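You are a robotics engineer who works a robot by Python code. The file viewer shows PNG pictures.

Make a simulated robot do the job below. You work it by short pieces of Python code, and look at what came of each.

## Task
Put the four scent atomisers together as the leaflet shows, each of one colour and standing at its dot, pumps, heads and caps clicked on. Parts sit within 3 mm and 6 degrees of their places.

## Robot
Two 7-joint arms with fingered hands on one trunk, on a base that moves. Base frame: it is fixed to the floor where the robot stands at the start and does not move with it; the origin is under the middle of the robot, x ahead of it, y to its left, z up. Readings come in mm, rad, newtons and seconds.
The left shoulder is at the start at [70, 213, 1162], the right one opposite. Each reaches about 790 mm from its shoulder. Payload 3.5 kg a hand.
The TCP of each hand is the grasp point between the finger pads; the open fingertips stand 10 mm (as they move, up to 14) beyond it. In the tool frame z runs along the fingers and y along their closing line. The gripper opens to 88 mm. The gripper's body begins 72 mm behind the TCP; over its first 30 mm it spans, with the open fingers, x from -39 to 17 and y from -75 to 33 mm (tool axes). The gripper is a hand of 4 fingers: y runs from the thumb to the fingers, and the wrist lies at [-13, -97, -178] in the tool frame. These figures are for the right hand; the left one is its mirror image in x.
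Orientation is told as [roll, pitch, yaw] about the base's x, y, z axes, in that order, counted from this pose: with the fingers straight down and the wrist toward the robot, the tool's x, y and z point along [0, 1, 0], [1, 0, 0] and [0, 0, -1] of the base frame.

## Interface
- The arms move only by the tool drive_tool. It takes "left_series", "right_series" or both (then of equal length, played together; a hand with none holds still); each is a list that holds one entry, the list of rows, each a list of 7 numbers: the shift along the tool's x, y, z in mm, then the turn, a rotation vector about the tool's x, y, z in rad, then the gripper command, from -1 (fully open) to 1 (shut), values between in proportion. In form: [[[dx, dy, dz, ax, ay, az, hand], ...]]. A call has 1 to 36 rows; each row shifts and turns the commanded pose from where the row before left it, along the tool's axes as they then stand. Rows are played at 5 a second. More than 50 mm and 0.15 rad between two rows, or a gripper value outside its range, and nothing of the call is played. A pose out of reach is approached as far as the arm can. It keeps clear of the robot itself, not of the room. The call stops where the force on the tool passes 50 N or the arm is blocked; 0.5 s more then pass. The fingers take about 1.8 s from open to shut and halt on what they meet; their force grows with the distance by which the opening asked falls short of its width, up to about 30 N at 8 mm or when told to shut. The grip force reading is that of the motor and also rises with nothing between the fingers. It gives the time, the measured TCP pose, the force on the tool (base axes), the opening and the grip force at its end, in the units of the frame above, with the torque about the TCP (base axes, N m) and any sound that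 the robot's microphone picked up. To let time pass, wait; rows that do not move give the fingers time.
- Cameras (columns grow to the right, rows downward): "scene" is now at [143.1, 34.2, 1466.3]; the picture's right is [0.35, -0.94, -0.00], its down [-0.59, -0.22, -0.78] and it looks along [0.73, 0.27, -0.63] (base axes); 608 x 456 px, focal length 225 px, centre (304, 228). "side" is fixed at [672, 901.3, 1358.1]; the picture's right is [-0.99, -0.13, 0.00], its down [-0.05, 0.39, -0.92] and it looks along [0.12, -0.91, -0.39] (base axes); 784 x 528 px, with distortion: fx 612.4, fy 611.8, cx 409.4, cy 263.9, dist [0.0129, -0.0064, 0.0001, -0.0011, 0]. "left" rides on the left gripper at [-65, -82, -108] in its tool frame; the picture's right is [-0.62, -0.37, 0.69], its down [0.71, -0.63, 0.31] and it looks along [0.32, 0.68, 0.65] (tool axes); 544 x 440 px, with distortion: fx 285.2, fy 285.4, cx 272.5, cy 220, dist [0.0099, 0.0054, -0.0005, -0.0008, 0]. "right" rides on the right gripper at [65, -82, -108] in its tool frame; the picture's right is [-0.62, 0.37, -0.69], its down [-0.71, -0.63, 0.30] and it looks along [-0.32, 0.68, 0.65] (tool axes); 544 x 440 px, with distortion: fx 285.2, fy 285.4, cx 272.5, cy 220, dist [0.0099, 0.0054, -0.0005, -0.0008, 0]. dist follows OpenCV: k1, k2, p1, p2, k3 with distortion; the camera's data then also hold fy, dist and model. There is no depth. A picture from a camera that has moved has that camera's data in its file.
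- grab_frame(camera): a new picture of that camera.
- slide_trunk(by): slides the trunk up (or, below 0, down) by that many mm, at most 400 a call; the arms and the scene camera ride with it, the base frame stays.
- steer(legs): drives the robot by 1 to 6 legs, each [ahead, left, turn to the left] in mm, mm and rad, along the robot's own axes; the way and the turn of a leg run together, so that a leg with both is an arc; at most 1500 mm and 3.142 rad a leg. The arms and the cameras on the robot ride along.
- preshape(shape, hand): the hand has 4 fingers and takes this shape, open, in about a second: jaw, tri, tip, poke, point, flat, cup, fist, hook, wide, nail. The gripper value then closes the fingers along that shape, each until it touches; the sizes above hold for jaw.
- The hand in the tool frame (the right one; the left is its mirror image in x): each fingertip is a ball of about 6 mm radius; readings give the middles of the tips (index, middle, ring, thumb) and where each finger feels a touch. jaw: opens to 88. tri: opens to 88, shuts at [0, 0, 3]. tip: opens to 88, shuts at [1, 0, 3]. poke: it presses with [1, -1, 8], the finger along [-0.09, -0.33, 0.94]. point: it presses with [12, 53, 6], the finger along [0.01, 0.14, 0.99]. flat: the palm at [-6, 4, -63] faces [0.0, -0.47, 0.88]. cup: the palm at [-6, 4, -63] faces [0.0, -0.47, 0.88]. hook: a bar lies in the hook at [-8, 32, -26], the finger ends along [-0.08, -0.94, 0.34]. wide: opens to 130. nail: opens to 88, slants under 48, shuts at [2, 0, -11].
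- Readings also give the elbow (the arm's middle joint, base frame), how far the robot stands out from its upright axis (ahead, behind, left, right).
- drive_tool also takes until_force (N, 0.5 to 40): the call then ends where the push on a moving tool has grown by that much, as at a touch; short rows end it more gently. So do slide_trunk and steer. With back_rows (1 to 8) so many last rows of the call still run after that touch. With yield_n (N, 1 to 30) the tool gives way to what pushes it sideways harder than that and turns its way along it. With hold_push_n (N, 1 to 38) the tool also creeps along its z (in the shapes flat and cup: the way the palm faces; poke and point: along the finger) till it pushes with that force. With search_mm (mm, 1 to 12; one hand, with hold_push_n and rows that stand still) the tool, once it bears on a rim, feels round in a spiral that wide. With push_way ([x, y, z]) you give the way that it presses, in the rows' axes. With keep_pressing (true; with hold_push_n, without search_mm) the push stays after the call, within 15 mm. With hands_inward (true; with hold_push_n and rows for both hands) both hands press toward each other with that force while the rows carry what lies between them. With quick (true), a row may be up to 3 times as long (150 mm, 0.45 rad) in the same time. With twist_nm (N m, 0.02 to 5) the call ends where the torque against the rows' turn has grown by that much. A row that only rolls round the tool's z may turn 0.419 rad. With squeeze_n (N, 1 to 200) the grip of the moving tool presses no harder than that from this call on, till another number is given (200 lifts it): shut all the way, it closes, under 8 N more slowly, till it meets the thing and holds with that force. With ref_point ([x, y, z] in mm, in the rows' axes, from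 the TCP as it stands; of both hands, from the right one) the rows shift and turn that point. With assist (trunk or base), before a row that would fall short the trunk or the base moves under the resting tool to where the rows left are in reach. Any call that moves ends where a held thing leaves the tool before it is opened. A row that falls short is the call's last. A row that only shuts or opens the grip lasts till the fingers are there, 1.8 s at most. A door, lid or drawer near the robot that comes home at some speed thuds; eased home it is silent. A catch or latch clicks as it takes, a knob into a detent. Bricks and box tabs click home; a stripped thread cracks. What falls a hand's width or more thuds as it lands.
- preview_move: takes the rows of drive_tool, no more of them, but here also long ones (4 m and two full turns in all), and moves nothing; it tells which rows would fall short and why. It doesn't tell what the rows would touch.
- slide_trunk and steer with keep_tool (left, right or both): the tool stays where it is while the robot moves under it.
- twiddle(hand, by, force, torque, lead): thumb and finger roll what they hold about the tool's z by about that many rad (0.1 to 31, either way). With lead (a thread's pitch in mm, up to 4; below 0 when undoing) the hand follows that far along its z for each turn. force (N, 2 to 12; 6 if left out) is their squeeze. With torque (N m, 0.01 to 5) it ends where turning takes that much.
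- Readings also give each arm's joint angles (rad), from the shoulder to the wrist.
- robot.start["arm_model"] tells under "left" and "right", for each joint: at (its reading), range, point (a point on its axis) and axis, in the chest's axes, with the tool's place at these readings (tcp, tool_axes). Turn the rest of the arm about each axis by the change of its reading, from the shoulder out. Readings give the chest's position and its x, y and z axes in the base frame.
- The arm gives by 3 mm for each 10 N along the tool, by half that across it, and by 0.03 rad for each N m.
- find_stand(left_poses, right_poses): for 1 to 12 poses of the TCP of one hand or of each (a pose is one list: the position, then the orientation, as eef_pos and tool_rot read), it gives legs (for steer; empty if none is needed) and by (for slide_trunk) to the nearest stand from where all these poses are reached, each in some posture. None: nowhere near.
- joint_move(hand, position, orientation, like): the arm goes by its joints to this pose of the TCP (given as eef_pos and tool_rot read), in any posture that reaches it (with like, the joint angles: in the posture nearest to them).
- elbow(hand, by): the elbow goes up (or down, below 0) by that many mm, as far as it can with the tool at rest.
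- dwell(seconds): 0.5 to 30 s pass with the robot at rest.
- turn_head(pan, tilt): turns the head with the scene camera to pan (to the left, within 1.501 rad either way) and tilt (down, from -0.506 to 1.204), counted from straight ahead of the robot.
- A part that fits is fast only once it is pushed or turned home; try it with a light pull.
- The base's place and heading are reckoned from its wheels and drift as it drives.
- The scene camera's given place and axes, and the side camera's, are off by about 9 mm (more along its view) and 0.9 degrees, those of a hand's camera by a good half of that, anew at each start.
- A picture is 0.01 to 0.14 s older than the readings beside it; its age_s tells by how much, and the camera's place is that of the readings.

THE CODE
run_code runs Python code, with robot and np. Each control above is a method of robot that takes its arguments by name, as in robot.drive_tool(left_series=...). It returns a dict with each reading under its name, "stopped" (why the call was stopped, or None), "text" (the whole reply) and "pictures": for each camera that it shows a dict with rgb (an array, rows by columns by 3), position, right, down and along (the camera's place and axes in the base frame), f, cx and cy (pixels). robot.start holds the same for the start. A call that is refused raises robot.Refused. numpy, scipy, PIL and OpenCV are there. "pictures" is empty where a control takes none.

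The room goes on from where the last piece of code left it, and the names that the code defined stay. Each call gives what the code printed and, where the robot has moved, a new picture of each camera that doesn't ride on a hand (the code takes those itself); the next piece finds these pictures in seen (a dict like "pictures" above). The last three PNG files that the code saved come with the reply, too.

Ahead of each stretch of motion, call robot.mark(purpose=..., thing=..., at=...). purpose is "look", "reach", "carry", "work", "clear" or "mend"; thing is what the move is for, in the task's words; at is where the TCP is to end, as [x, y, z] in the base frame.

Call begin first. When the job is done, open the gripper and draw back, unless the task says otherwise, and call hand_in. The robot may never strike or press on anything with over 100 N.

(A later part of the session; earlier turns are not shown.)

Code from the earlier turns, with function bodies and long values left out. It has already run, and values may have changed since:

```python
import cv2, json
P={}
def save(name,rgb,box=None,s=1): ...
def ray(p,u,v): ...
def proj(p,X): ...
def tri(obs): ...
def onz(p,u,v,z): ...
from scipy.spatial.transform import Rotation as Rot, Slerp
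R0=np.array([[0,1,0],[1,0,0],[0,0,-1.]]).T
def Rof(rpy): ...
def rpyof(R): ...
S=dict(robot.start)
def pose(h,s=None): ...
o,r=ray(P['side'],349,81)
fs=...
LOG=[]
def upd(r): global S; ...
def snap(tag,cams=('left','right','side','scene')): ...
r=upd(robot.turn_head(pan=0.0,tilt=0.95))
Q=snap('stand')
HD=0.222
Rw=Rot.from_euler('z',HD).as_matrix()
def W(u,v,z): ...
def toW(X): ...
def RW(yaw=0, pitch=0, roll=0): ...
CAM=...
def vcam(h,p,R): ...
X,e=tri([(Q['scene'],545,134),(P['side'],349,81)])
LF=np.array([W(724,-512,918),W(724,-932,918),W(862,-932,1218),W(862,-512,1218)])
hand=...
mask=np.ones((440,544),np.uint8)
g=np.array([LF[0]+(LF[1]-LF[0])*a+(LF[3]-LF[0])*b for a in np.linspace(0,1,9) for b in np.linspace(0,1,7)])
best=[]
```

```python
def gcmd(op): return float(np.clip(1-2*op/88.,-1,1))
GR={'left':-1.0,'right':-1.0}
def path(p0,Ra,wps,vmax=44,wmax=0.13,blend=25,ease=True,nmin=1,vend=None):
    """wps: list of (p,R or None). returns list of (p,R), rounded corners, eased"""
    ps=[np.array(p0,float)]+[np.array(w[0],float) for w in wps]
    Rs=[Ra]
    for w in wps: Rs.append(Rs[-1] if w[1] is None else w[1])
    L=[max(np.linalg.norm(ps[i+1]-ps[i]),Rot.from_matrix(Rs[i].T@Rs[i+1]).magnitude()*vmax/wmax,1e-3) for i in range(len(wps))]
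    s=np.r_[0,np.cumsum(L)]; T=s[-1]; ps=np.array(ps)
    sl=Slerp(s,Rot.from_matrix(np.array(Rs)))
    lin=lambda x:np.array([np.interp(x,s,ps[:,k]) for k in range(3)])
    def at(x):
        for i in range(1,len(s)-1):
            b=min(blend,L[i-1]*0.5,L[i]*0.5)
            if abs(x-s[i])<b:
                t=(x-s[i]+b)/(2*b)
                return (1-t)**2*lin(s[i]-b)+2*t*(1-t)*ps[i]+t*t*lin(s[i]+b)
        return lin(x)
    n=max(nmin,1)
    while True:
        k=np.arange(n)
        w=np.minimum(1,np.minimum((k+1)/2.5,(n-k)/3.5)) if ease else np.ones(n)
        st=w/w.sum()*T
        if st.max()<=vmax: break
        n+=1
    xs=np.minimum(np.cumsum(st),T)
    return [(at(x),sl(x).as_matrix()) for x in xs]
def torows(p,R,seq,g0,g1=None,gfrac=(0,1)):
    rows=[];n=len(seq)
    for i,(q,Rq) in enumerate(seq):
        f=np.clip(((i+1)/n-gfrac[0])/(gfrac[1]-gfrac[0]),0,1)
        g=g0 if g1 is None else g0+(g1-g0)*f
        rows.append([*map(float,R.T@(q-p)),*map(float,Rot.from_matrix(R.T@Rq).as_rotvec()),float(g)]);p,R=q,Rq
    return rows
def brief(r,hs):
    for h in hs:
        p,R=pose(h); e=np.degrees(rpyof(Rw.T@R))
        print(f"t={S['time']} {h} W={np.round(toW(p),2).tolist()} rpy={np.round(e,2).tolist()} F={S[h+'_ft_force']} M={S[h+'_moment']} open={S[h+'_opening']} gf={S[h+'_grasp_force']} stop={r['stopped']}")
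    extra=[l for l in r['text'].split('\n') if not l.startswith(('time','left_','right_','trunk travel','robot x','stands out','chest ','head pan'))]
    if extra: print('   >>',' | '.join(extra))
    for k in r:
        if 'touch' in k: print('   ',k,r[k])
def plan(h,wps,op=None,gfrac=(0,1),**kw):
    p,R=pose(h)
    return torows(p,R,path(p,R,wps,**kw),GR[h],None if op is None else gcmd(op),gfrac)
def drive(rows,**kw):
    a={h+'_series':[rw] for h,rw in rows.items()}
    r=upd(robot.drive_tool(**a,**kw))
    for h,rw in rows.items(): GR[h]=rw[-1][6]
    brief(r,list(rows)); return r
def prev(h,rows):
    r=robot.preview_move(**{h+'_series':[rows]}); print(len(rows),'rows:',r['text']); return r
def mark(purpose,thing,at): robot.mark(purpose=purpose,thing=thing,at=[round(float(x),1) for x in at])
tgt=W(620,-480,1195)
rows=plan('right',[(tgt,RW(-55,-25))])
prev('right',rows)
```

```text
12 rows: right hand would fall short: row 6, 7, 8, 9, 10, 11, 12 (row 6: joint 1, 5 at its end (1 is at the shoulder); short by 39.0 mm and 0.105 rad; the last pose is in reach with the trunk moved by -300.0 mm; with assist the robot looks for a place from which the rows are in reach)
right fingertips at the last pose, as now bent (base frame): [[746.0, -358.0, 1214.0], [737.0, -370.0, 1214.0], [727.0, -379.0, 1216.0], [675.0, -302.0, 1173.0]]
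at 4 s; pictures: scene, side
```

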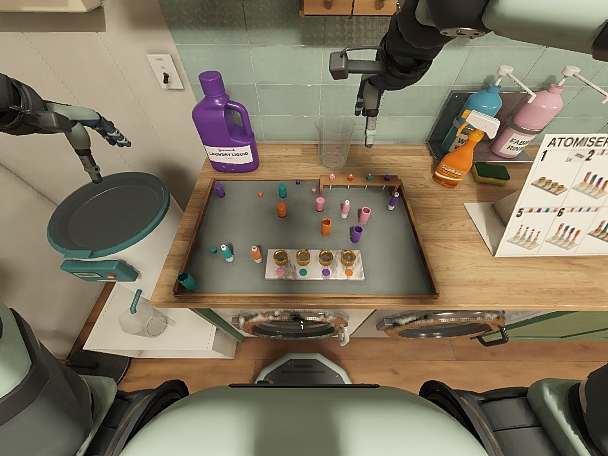

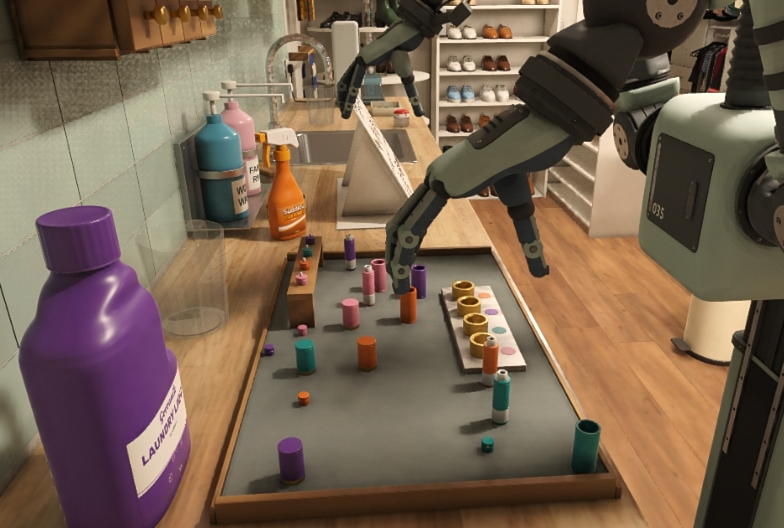

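```python
from scipy.optimize import least_squares
AM=robot.start['arm_model']
def fk(h,q,full=False,dz=0):
    m=AM[h]; Rr=np.eye(3); t=np.zeros(3); pts=[]
    for i in range(7):
        a=np.array(m['axis'][i]);a=a/np.linalg.norm(a);pt=np.array(m['point'][i])
        pts.append(Rr@pt+t)
        Ri=Rot.from_rotvec(a*(q[i]-m['at'][i])).as_matrix()
        t=Rr@(pt-Ri@pt)+t; Rr=Rr@Ri
    C=np.array(S['chest axes']).T; c=np.array(S['chest position'])+[0,0,dz]
    A=Rot.from_matrix(np.array(m['tool_axes']).T).as_matrix()
    p=C@(Rr@np.array(m['tcp'])+t)+c; R=C@Rr@A
    return (p,R,[C@x+c for x in pts]) if full else (p,R)
for h in('left','right'): print(fk(h,S[h+'_joint angles'])[0],S[h+'_eef_pos'])
def ik(h,p,R,q0,wq=0.02,dz=0):
    rg=np.array(AM[h]['range']);q0=np.clip(np.array(q0,float),rg[:,0]+1e-3,rg[:,1]-1e-3)
    def f(q):
        a,B=fk(h,q,dz=dz); return np.r_[(a-p),200*Rot.from_matrix(B@R.T).as_rotvec(),wq*(q-q0)]
    s=least_squares(f,q0,bounds=(rg[:,0],rg[:,1]),max_nfev=60)
    return s.x,np.linalg.norm(s.fun[:6])
def sols(h,p,R,n=14,dz=0):
    rg=np.array(AM[h]['range']);out=[];rs=np.random.RandomState(0)
    for i in range(n):
        q,e=ik(h,p,R,rs.uniform(rg[:,0],rg[:,1])*0.7+0.3*rg.mean(1),dz=dz)
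        if e<0.5: out.append((round(float(np.minimum(q-rg[:,0],rg[:,1]-q).min()),2),np.round(q,2).tolist(),np.round(toW(fk(h,q,True,dz)[2][3])).tolist()))
    return sorted(out,reverse=True)
import time
for nm,p,R in [('look',W(620,-480,1195),RW(-55,-25)),('look2',W(600,-480,1150),RW(-50,-40)),('stand',W(690,-60,1000),RW(0)),('stand30',W(690,-60,1000),RW(30)),('rack',W(942,-200,995),RW(0))]:
    print(nm)
    for s in sols('right',p,R): print('  ',s)
print(toW(S['right_elbow']),toW(S['chest position']))
```

```text
[ 673.5  495.  1182.1] [676.6, 495.4, 1179.6]
[ 818.6   60.1 1221.9] [824.0, 59.7, 1220.2]
look
   (0.0, [2.03, -0.4, -2.3, 2.49, -1.44, 0.07, 0.22], [618.0, -133.0, 1303.0])
   (0.0, [2.03, -0.4, -2.3, 2.49, -1.44, 0.07, 0.22], [618.0, -133.0, 1303.0])
   (0.0, [2.03, -0.4, -2.3, 2.49, -1.44, 0.07, 0.22], [618.0, -133.0, 1303.0])
   (0.0, [2.03, -0.4, -2.3, 2.49, -1.44, 0.07, 0.22], [618.0, -133.0, 1303.0])
look2
stand
   (0.14, [2.33, 0.17, 1.23, 2.38, 1.27, 0.15, 0.59], [597.0, -253.0, 1357.0])
   (0.13, [2.61, 0.03, 0.95, 2.39, 0.87, 0.12, 0.62], [539.0, -212.0, 1409.0])
   (0.13, [2.44, 0.13, 1.13, 2.38, 1.12, 0.14, 0.6], [577.0, -241.0, 1379.0])
   (0.13, [2.44, 0.13, 1.12, 2.38, 1.12, 0.14, 0.6], [577.0, -241.0, 1379.0])
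   (0.1, [2.25, 0.2, 1.31, 2.37, 1.37, 0.16, 0.58], [610.0, -259.0, 1341.0])
   (0.05, [2.92, -0.26, 0.67, 2.4, 0.35, 0.09, 0.67], [460.0, -134.0, 1430.0])
   (0.02, [2.94, -0.29, 0.65, 2.4, 0.3, 0.09, 0.67], [453.0, -126.0, 1429.0])
stand30
   (0.1, [2.37, 0.45, 1.07, 2.42, 0.85, 0.25, -0.18], [580.0, -333.0, 1350.0])
   (0.1, [2.31, 0.47, 1.14, 2.41, 0.92, 0.25, -0.18], [587.0, -339.0, 1338.0])
   (0.1, [2.23, 0.5, 1.23, 2.41, 1.01, 0.26, -0.19], [596.0, -346.0, 1321.0])
   (0.1, [2.21, 0.51, 1.26, 2.41, 1.04, 0.26, -0.19], [599.0, -348.0, 1315.0])
   (0.1, [2.09, 0.53, 1.39, 2.41, 1.16, 0.27, -0.2], [611.0, -354.0, 1291.0])
   (0.09, [2.87, -0.14, 0.38, 2.42, -0.09, 0.23, -0.1], [479.0, -177.0, 1435.0])
   (0.09, [2.87, -0.15, 0.38, 2.42, -0.1, 0.23, -0.1], [478.0, -175.0, 1435.0])
   (0.09, [2.71, 0.15, 0.63, 2.42, 0.31, 0.23, -0.14], [520.0, -257.0, 1419.0])
   (0.03, [2.94, -0.35, 0.23, 2.42, -0.36, 0.23, -0.08], [458.0, -121.0, 1426.0])
rack
   (0.77, [2.18, 0.38, 0.7, 1.44, 0.69, -0.06, -0.46], [619.0, -320.0, 1304.0])
   (0.67, [2.12, 0.43, 0.84, 1.43, 0.79, -0.01, -0.54], [622.0, -332.0, 1289.0])
   (0.58, [2.31, 0.18, 0.32, 1.49, 0.34, -0.16, -0.2], [611.0, -271.0, 1337.0])
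   (0.58, [2.05, 0.48, 0.97, 1.41, 0.89, 0.04, -0.61], [625.0, -342.0, 1274.0])
   (0.57, [2.05, 0.48, 0.98, 1.41, 0.89, 0.05, -0.61], [625.0, -343.0, 1273.0])
   (0.45, [2.34, 0.04, 0.13, 1.5, 0.13, -0.19, -0.05], [608.0, -238.0, 1346.0])
   (0.43, [1.92, 0.53, 1.23, 1.37, 1.04, 0.15, -0.73], [631.0, -355.0, 1245.0])
   (0.38, [1.88, 0.54, 1.31, 1.36, 1.08, 0.19, -0.77], [632.0, -357.0, 1235.0])
   (0.1, [2.29, -0.3, -0.39, 1.48, -0.42, -0.15, 0.34], [608.0, -151.0, 1329.0])
   (0.06, [2.27, -0.34, -0.46, 1.48, -0.48, -0.13, 0.38], [609.0, -142.0, 1324.0])
[ 471.5 -268.  1439.4] [ 308.1  -15.2 1161.6]
at 4 s; pictures: none, as the robot has not moved
```

```python
def margin(h,q):
    rg=np.array(AM[h]['range']);return float(np.minimum(q-rg[:,0],rg[:,1]-q).min())
sh=np.array(fk('right',S['right_joint angles'],True)[2][1])
cand=[]
gg=np.array([LF[0]+(LF[1]-LF[0])*a+(LF[3]-LF[0])*b for a in np.linspace(0,1,7) for b in np.linspace(0,1,5)])
for yaw in range(-80,-9,10):
  for pitch in range(-45,16,15):
   for roll in (-20,0,20):
    R=RW(yaw,pitch,roll)
    for u in range(520,761,40):
      for v in range(-760,-380,60):
        for z in (1050,1120,1190,1260):
            p=W(u,v,z)
            if u>724+(z-918)*0.46-110 and v<-440: continue
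            wr=p+R@np.array([-13,-97,-178.])
            if not 265<np.linalg.norm(wr-sh)<550: continue
            c=vcam('right',p,R); Xc=(gg-c['position'])@np.array([c['right'],c['down'],c['along']]).T
            if Xc[:,2].min()<50: continue
            uv=Xc[:,:2]/Xc[:,2:]*285.2+[272.5,220]
            ok=(uv[:,0]>2)&(uv[:,0]<541)&(uv[:,1]>2)&(uv[:,1]<437)
            ok[ok]=mask[uv[ok,1].astype(int),uv[ok,0].astype(int)]>0
            if ok.mean()>0.93:
                a=uv.reshape(7,5,2)
                res=min(np.linalg.norm(a[6,2]-a[5,2])/70,np.linalg.norm(a[6,2]-a[6,1])/82)
                cand.append((round(res,2),yaw,pitch,roll,u,v,z,round(ok.mean(),2)))
cand.sort(reverse=True);print(len(cand))
k=0
for c in cand[:150]:
    q,e=ik('right',W(*c[4:7]),RW(*c[1:4]),[2.4,0.5,0.6,1.8,0.5,0,0])
    if e<0.5 and margin('right',q)>0.05:
        print(c,np.round(q,2).tolist());k+=1
        if k>12:break
```

```text
410
(np.float64(0.4), -70, 15, 0, 720, -580, 1260, np.float64(0.97)) [2.67, 0.36, -0.49, 0.84, 1.04, -1.25, -0.44]
(np.float64(0.36), -80, 15, 0, 760, -520, 1260, np.float64(1.0)) [2.6, 0.2, -0.48, 0.89, 1.01, -1.32, -0.13]
(np.float64(0.34), -60, 15, -20, 720, -580, 1260, np.float64(0.94)) [2.49, 0.24, -0.69, 0.78, 0.91, -1.35, -0.69]
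(np.float64(0.34), -70, 15, 0, 720, -520, 1260, np.float64(0.97)) [2.83, 0.27, -0.34, 1.13, 1.08, -1.11, -0.3]
(np.float64(0.34), -80, 0, 0, 760, -580, 1260, np.float64(0.94)) [2.66, 0.29, -0.33, 0.95, 1.11, -0.88, -0.17]
(np.float64(0.33), -70, 0, 0, 760, -580, 1260, np.float64(0.94)) [2.76, 0.37, -0.2, 1.02, 1.12, -0.75, -0.32]
(np.float64(0.32), -80, 15, 0, 760, -460, 1260, np.float64(1.0)) [2.72, 0.11, -0.33, 1.1, 1.09, -1.24, -0.04]
(np.float64(0.3), -70, 15, -20, 720, -520, 1260, np.float64(0.97)) [2.52, 0.09, -0.68, 0.95, 0.99, -1.4, -0.53]
(np.float64(0.29), -60, 15, -20, 680, -520, 1260, np.float64(0.94)) [2.79, 0.12, -0.48, 1.24, 1.06, -1.12, -0.65]
(np.float64(0.29), -80, 15, -20, 760, -460, 1260, np.float64(1.0)) [2.39, -0.04, -0.82, 0.86, 0.8, -1.66, -0.17]
(np.float64(0.29), -80, 0, 0, 760, -520, 1260, np.float64(1.0)) [2.77, 0.2, -0.22, 1.17, 1.16, -0.83, -0.04]
(np.float64(0.28), -60, 15, -20, 720, -520, 1260, np.float64(0.97)) [2.63, 0.11, -0.55, 1.04, 1.0, -1.25, -0.63]
(np.float64(0.28), -70, 0, 0, 760, -520, 1260, np.float64(0.94)) [2.86, 0.29, -0.1, 1.24, 1.16, -0.71, -0.18]
at 4 s; pictures: none, as the robot has not moved
```

```python
cand=[]
for yaw in range(-80,1,10):
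  for pitch in range(-45,16,15):
   for roll in (-20,0,20):
    R=RW(yaw,pitch,roll)
    for u in range(480,721,40):
      for v in range(-900,-560,40):
        for z in (1000,1050,1100,1150,1200):
            p=W(u,v,z)
            if u>724+(z-918)*0.46-110: continue
            wr=p+R@np.array([-13,-97,-178.])
            if not 265<np.linalg.norm(wr-sh)<555: continue
            c=vcam('right',p,R); Xc=(gg-c['position'])@np.array([c['right'],c['down'],c['along']]).T
            if Xc[:,2].min()<50: continue
            uv=Xc[:,:2]/Xc[:,2:]*285.2+[272.5,220]
            ok=(uv[:,0]>2)&(uv[:,0]<541)&(uv[:,1]>2)&(uv[:,1]<437)
            ok[ok]=mask[uv[ok,1].astype(int),uv[ok,0].astype(int)]>0
            o=ok.reshape(7,5)
            if o[3:].mean()>0.89 and o[4:,:3].all():
                a=uv.reshape(7,5,2)
                res=min(np.linalg.norm(a[6,1]-a[5,1])/70,np.linalg.norm(a[6,2]-a[6,1])/82)
                cand.append((round(float(res),2),yaw,pitch,roll,u,v,z,round(float(ok.mean()),2)))
cand.sort(reverse=True);print(len(cand))
k=0
for c in cand[:200]:
    q,e=ik('right',W(*c[4:7]),RW(*c[1:4]),[2.4,0.5,0.6,1.8,0.5,0,0])
    if e<0.5 and margin('right',q)>0.05:
        print(c,np.round(q,2).tolist());k+=1
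        if k>16:break
```

```text
1868
(0.75, 0, -45, -20, 560, -820, 1100, 0.57) [2.61, 1.41, -2.4, 0.27, -1.32, 1.22, 0.08]
(0.73, -20, -45, 0, 560, -820, 1100, 0.51) [2.77, 1.38, -2.3, 0.34, -1.39, 0.92, 0.18]
(0.73, -40, -45, 20, 560, -820, 1050, 0.51) [2.65, 1.43, -1.92, 0.5, -1.38, 0.77, 0.18]
(0.72, 0, -45, -20, 560, -820, 1050, 0.54) [2.38, 1.51, -2.07, 0.21, -1.27, 1.14, 0.02]
(0.72, -20, -45, 0, 560, -820, 1050, 0.51) [2.57, 1.47, -2.05, 0.32, -1.35, 0.91, 0.12]
(0.7, 0, -30, -20, 560, -820, 1100, 0.57) [2.37, 1.32, -2.5, 0.3, -1.29, 1.26, 0.21]
(0.7, 0, -45, -20, 520, -820, 1100, 0.57) [2.29, 1.44, -2.44, 0.37, -1.27, 1.58, 0.19]
(0.7, -20, -45, 0, 520, -820, 1100, 0.57) [2.46, 1.42, -2.49, 0.39, -1.35, 1.41, 0.35]
(0.69, -20, -45, 0, 560, -820, 1000, 0.51) [2.51, 1.65, -1.85, 0.1, -1.24, 0.77, 0.14]
(0.68, -10, -45, -20, 560, -820, 1000, 0.51) [2.67, 1.43, -1.67, 0.71, -1.39, 0.6, -0.6]
(0.68, -40, -45, 20, 520, -820, 1050, 0.51) [2.46, 1.48, -2.12, 0.43, -1.39, 1.14, 0.34]
(0.67, -10, -45, -20, 480, -820, 1100, 0.51) [1.39, 1.1, -1.51, 1.22, -0.05, 1.87, 1.3]
(0.67, -20, -45, 0, 520, -820, 1050, 0.51) [2.49, 1.51, -2.32, 0.32, -1.33, 1.25, 0.24]
(0.66, 0, -45, -20, 520, -820, 1050, 0.6) [2.35, 1.54, -2.31, 0.25, -1.24, 1.41, 0.1]
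(0.65, 0, -45, -20, 480, -820, 1100, 0.63) [1.28, 1.29, -1.61, 0.86, -0.61, 1.93, 0.85]
(0.64, -20, -45, 0, 520, -820, 1000, 0.51) [2.46, 1.63, -2.14, 0.18, -1.23, 1.12, 0.23]
(0.64, -20, -45, 0, 480, -820, 1100, 0.57) [2.13, 1.47, -2.43, 0.46, -1.25, 1.69, 0.5]
at 4 s; pictures: none, as the robot has not moved
```

```python
k=0
for c in [c for c in cand if c[7]>=0.7 and c[3]==0][:200]:
    q,e=ik('right',W(*c[4:7]),RW(*c[1:4]),[2.4,0.5,0.6,1.8,0.5,0,0])
    if e<0.5 and margin('right',q)>0.05:
        print(c,np.round(q,2).tolist());k+=1
        rows=plan('right',[(W(700,-480,1190),RW(c[1]*0.3,0)),(W(*c[4:7]),RW(*c[1:4]))],blend=120)
        r=robot.preview_move(right_series=[rows]);print('     ',len(rows),r['text'].split('\n')[0][:200])
        if k>9:break
```

```text
(0.35, -40, -45, 0, 600, -620, 1150, 0.74) [2.05, 0.3, -1.32, 2.29, 1.29, 1.94, 2.26]
      18 right hand would fall short: row 7, 8, 9, 10, 11, 12, 13, 14, 15, 16, 17, 18 (row 7: joint 1, 5 at its end (1 is at the shoulder); short by 17.0 mm and 0.017 rad; another posture of the arm reaches th
(0.35, -40, -45, 0, 600, -660, 1050, 0.71) [1.63, 0.32, -1.27, 2.16, 0.38, 1.75, 1.63]
      18 right hand would fall short: row 7, 8, 9, 10, 11, 12, 13, 14, 15, 16, 17, 18 (row 7: joint 1, 5 at its end (1 is at the shoulder); short by 17.0 mm and 0.017 rad; another posture of the arm reaches th
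(0.35, -80, 0, 0, 720, -580, 1200, 0.83) [2.9, 0.4, -0.24, 1.42, 1.07, -0.56, 0.02]
      19 right hand would fall short: row 7, 8, 9, 10, 11, 12 (row 7: joint 1, 5 at its end (1 is at the shoulder); short by 17.0 mm and 0.017 rad; another posture of the arm reaches the last pose; with assist
(0.32, -40, -45, 0, 600, -620, 1100, 0.77) [2.2, 0.42, -1.08, 2.3, 1.38, 1.9, 2.01]
      18 right hand would fall short: row 7, 8, 9, 10, 11, 12, 13, 14, 15, 16, 17, 18 (row 7: joint 1, 5 at its end (1 is at the shoulder); short by 17.0 mm and 0.017 rad; another posture of the arm reaches th
at 4 s; pictures: scene, side
```

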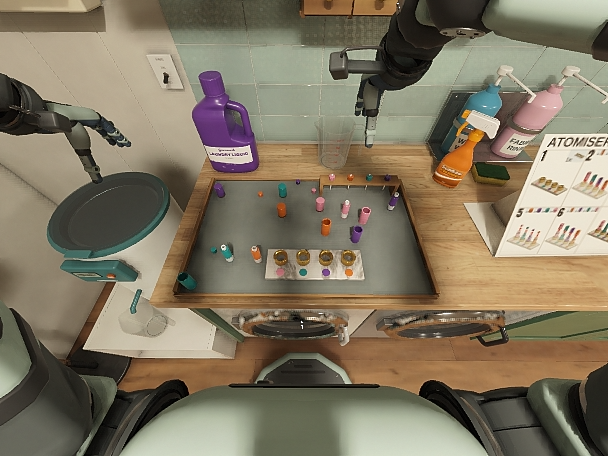

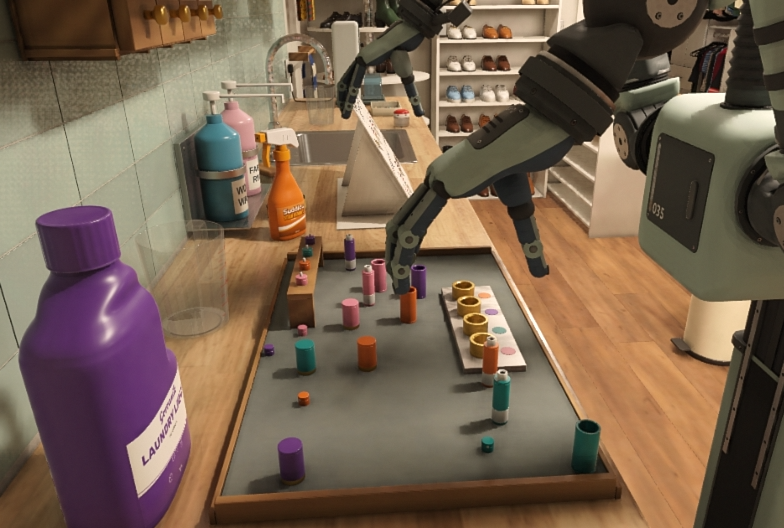

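```python
mark('look','leaflet',S['right_eef_pos'])
r=upd(robot.turn_head(pan=-0.22,tilt=0.95))
Q2=snap('leaf',('scene',))
def rectify(p,corners,w=1500,h=1180):
    uv=proj(p,corners).astype(np.float32)
    M=cv2.getPerspectiveTransform(uv,np.float32([[0,h],[w,h],[w,0],[0,0]]))
    return cv2.warpPerspective(np.asarray(p['rgb']).astype(np.uint8),M,(w,h),flags=cv2.INTER_LANCZOS4)
LF2=np.array([W(712,-480,895),W(712,-980,895),W(872,-980,1238),W(872,-480,1238)])
save('a.png',rectify(Q2['scene'],LF2,1500,1130));save('b.png',rectify(Q['scene'],LF2,1500,1130))
```

```text
at 5 s; pictures: scene, side, a.png, b.png
```

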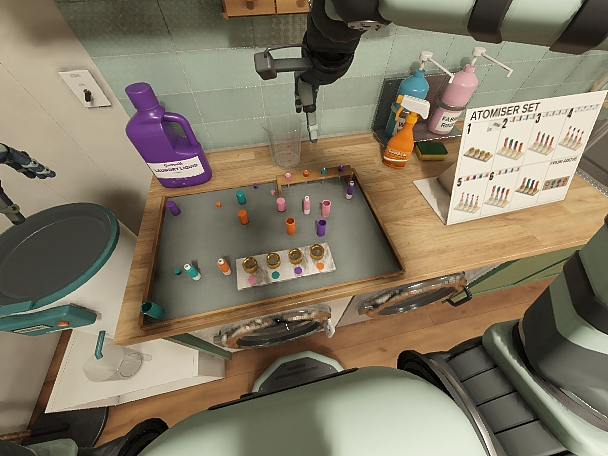

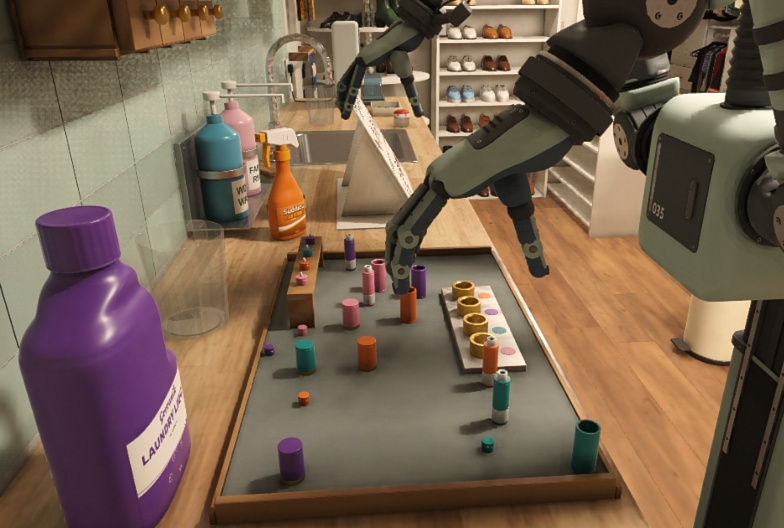

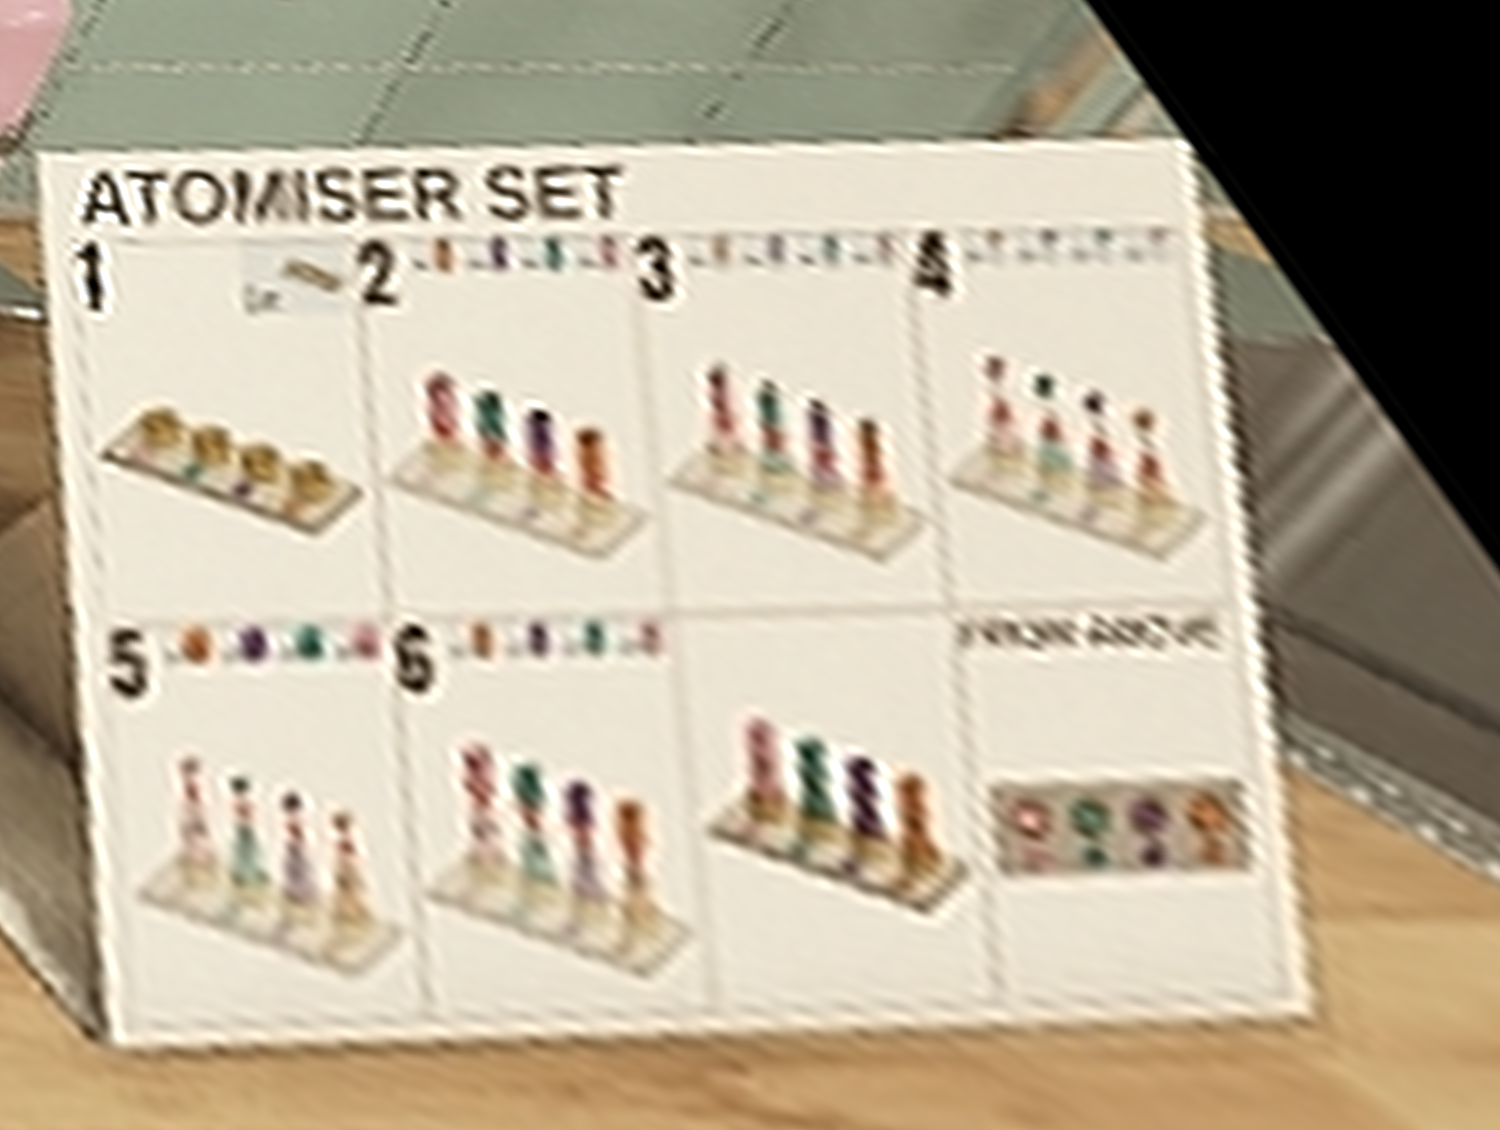

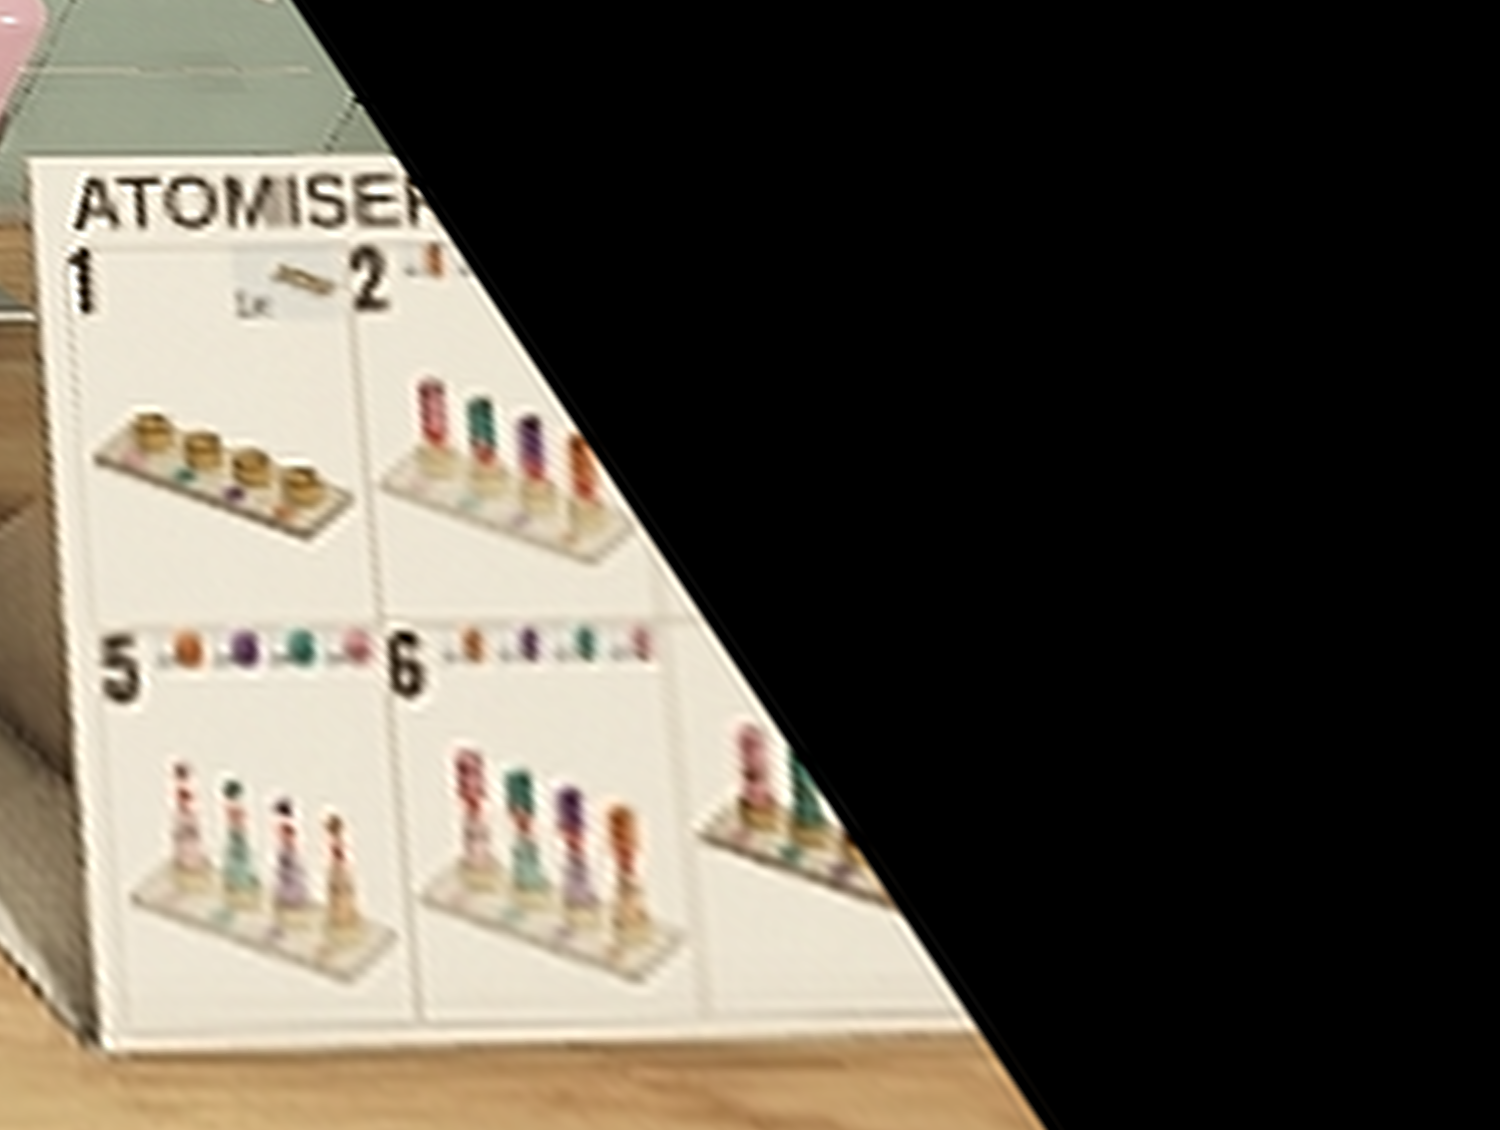

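```python
for p in LOG:
    if p['cam'] in('left','right'):
        t,R=pose(p['cam'],p['S'])
        A=np.array([p['right'],p['down'],p['along']])@R
        print(p['tag'],p['cam'],np.round(R.T@(p['position']-t),2).tolist(),np.round(Rot.from_matrix(A@CAM[p['cam']][1].T).as_rotvec()*1000,2).tolist())
sa=lambda x,y:(240+x/5-.5,215+y/5-.5); sb=lambda x,y:(240+x/4-.5,320+y/4-.5); h2=lambda x,y:(x/2-.5,y/2-.5); sc=lambda x,y:(220+x/4-.5,160+y/4-.5)
man=[]
def add(p,f,d):
    for k,(x,y) in d.items(): man.append((p,k,f(x,y)))
add(P['side'],sa,dict(pump_u=(350,112),pump_t=(336,172),pump_o=(322,240),pump_p=(307,310),vial_u=(546,101),vial_p=(640,258),sleeve_p=(694,234),sleeve_u=(893,264),sleeve_o=(841,373),cap_p=(552,437),cap_t=(324,645),cap_o=(634,626),head_p=(312,561),head_u=(146,660),ring_o=(1117,350),ring_u=(1145,430),ring_t=(1178,514),ring_p=(1215,614),dot_o=(1221,402),dot_u=(1256,484),dot_t=(1295,576),dot_p=(1341,679),vial_o=(1258,619),vial_t=(1313,786)))
add(P['side'],sb,dict(head_o=(254,300),cap_u=(201,501),head_t=(990,480),sleeve_t=(1392,428)))
add(Q['right'],h2,dict(cap_t=(110,287),cap_p=(194,482),head_u=(228,320),head_p=(242,406),pump_p=(337,434),pump_o=(396,492),pump_t=(449,545),pump_u=(497,594),vial_p=(271,592),sleeve_o=(84,612),sleeve_p=(309,671),sleeve_u=(181,751)))
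add(Q['left'],h2,dict(cap_u=(797,340),head_o=(971,199)))
add(P['left'],h2,dict(sleeve_t=(697,524),head_t=(667,434),vial_t=(683,372),vial_o=(746,278),cap_u=(514,359),head_o=(596,265),cap_t=(616,188),cap_o=(668,195),cap_p=(724,75),sleeve_o=(808,46),ring_p=(824,225),ring_t=(876,150),ring_u=(932,70),dot_p=(876,251),dot_t=(932,172),dot_u=(992,89)))
add(P['right'],h2,dict(sleeve_o=(273,143),sleeve_u=(349,238),sleeve_p=(408,222),vial_p=(376,157),vial_u=(506,257),cap_p=(305,92),pump_p=(390,72),pump_o=(436,122),pump_t=(478,168),pump_u=(517,209),ring_t=(97,149),ring_u=(186,215),ring_o=(263,275),dot_t=(53,194),dot_u=(147,260),dot_o=(228,316)))
add(P['scene'],sc,dict(dot_p=(376,364),dot_t=(443,371),dot_u=(512,378),dot_o=(582,385),head_t=(186,295),head_o=(327,180),sleeve_t=(111,327),cap_u=(212,146),pump_u=(714,154),sleeve_o=(520,247),sleeve_u=(615,270)))
def corr(p,c,w=None):
    A=Rot.from_matrix(np.array([p['right'],p['down'],p['along']]).T).as_matrix()
    pos=np.array(p['position'],float)+A@c[:3]; A=A@Rot.from_rotvec(c[3:6]*1e-3).as_matrix()
    if w is not None:
        Z=Rot.from_rotvec([0,0,w[2]*1e-3]).as_matrix(); pos=Z@pos+[w[0],w[1],0]; A=Z@A
    return dict(p,position=pos,right=A[:,0],down=A[:,1],along=A[:,2])
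names=sorted({k for _,k,_ in man}); kinds=sorted({k.split('_')[0] for k in names})
X0={k:tri([(p,*uv) for p,kk,uv in man if kk==k])[0] for k in names}
cams=['left','right','side','scene']
def unpack(x):
    C={c:x[6*i:6*i+6] for i,c in enumerate(cams)};w=x[24:27];Z=dict(zip(kinds,x[27:27+len(kinds)]));xy=x[27+len(kinds):].reshape(-1,2)
    return C,w,Z,{k:np.r_[xy[i],Z[k.split('_')[0]]] for i,k in enumerate(names)}
def res(x):
    C,w,Z,X=unpack(x);out=[];cc={}
    for p,k,uv in man:
        if id(p) not in cc: cc[id(p)]=corr(p,C[p['cam']],w if p['tag']=='start' and p['cam']!='side' else None)
        out+=list((proj(cc[id(p)],X[k])[0]-uv)/0.4)
    for c in cams:
        s=(3,5) if c in('left','right') else (6,9)
        out+=list(C[c][:3]/s[0])+list(C[c][3:]/s[1])
    return np.r_[out,w/[6,6,8]]
x0=np.r_[np.zeros(27),[np.mean([X0[k][2] for k in names if k.startswith(kd)]) for kd in kinds],np.array([X0[k][:2] for k in names]).ravel()]
s=least_squares(res,x0,loss='soft_l1');C,w,Z,X=unpack(s.x)
print('rms px',np.sqrt(np.mean(s.fun[:-27]**2))*0.4);print(C,w,Z)
for k in names: print(k,toW(X[k]))
```

```text
start left [-64.68, -82.35, -108.14] [0.02, -0.0, -0.02]
start right [64.5, -82.51, -106.72] [0.01, 0.03, -0.01]
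stand left [-64.16, -80.93, -108.89] [0.03, -0.53, -4.51]
stand right [65.65, -84.43, -108.23] [-0.78, 0.61, 1.86]
rms px 0.35000724210369094
{'left': array([ -3.4,  -1.6,  -1.8,  -2.4, -10.5,   3.2]), 'right': array([-0.8,  0.5,  1.9, -6.4,  3.3, -2. ]), 'side': array([ 5.9,  6.8,  1.5,  5.1, -6.6,  0.8]), 'scene': array([ -1.1,   0.8,  -0.4, -15.5,   3.2,  -0. ])} [-3.9  3.9 -0.7] {'cap': np.float64(958.7597608281687), 'dot': np.float64(931.6178450850028), 'head': np.float64(931.3728940235785), 'pump': np.float64(986.1873792230629), 'ring': np.float64(950.9080136901252), 'sleeve': np.float64(969.6076920109265), 'vial': np.float64(984.0514472794703)}
cap_o [848.6  50.1 958.8]
cap_p [869.6 -59.5 958.8]
cap_t [925.4  52.7 958.8]
cap_u [925.5 246.7 958.8]
dot_o [ 662.7 -120.9  931.6]
dot_p [663.7  46.2 931.6]
dot_t [663.6 -10.  931.6]
dot_u [663.  -65.4 931.6]
head_o [924.8 123.8 931.4]
head_p [938.7 -42.4 931.4]
head_t [726.1 222.1 931.4]
head_u [979.    7.4 931.4]
pump_o [ 940.6 -149.6  986.2]
pump_p [940.8 -94.9 986.2]
pump_t [ 939.9 -204.6  986.2]
pump_u [ 939.  -259.3  986.2]
ring_o [ 696.  -121.3  950.9]
ring_p [697.2  44.3 950.9]
ring_t [696.6 -10.5 950.9]
ring_u [696.6 -65.2 950.9]
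sleeve_o [786.8 -71.9 969.6]
sleeve_p [ 825.1 -180.1  969.6]
sleeve_t [634.8 256.7 969.6]
sleeve_u [ 763.2 -150.5  969.6]
vial_o [700.2 104.1 984.1]
vial_p [ 841.5 -129.6  984.1]
vial_t [702.7 176.9 984.1]
vial_u [ 872.3 -271.   984.1]
at 5 s; pictures: none, as the robot has not moved
```

```python
def chk(q):
    for h in('left','right'):
        if h in q:
            p=q[h];t,R=pose(h,p['S'])
            A=np.array([p['right'],p['down'],p['along']])@R
            print(h,np.round(R.T@(p['position']-t),2).tolist(),np.round(Rot.from_matrix(A@CAM[h][1].T).as_rotvec()*1000,2).tolist(),p['position'],t)
chk(Q); Q3=snap('stand2',('left','right')); chk(Q3)
r=robot.grab_frame(camera='right'); print(r['text'],r['taken'])
print(np.abs(np.asarray(r['pictures']['right']['rgb'],float)-Q3['right']['rgb']).mean(), r['pictures']['right']['position'])
print(Q3['right']['rgb'].dtype)
```

```text
left [-64.16, -80.93, -108.89] [0.03, -0.53, -4.51] [ 612.   415.1 1288.7] [ 676.6  495.4 1179.6]
right [65.65, -84.43, -108.23] [-0.78, 0.61, 1.86] [ 727.4  105.2 1328.6] [ 824.    59.7 1220.2]
left [-64.04, -81.01, -108.99] [0.08, -0.57, -4.55] [ 611.8  415.1 1288.8] [ 676.5  495.3 1179.6]
right [65.87, -84.43, -108.1] [-0.06, -0.55, 3.17] [ 727.7  104.8 1328.1] [ 824.3   59.3 1219.7]
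taken 
3.430453431372549 [ 727.7  104.8 1328.1]
uint8
at 5 s; pictures: none, as the robot has not moved
```

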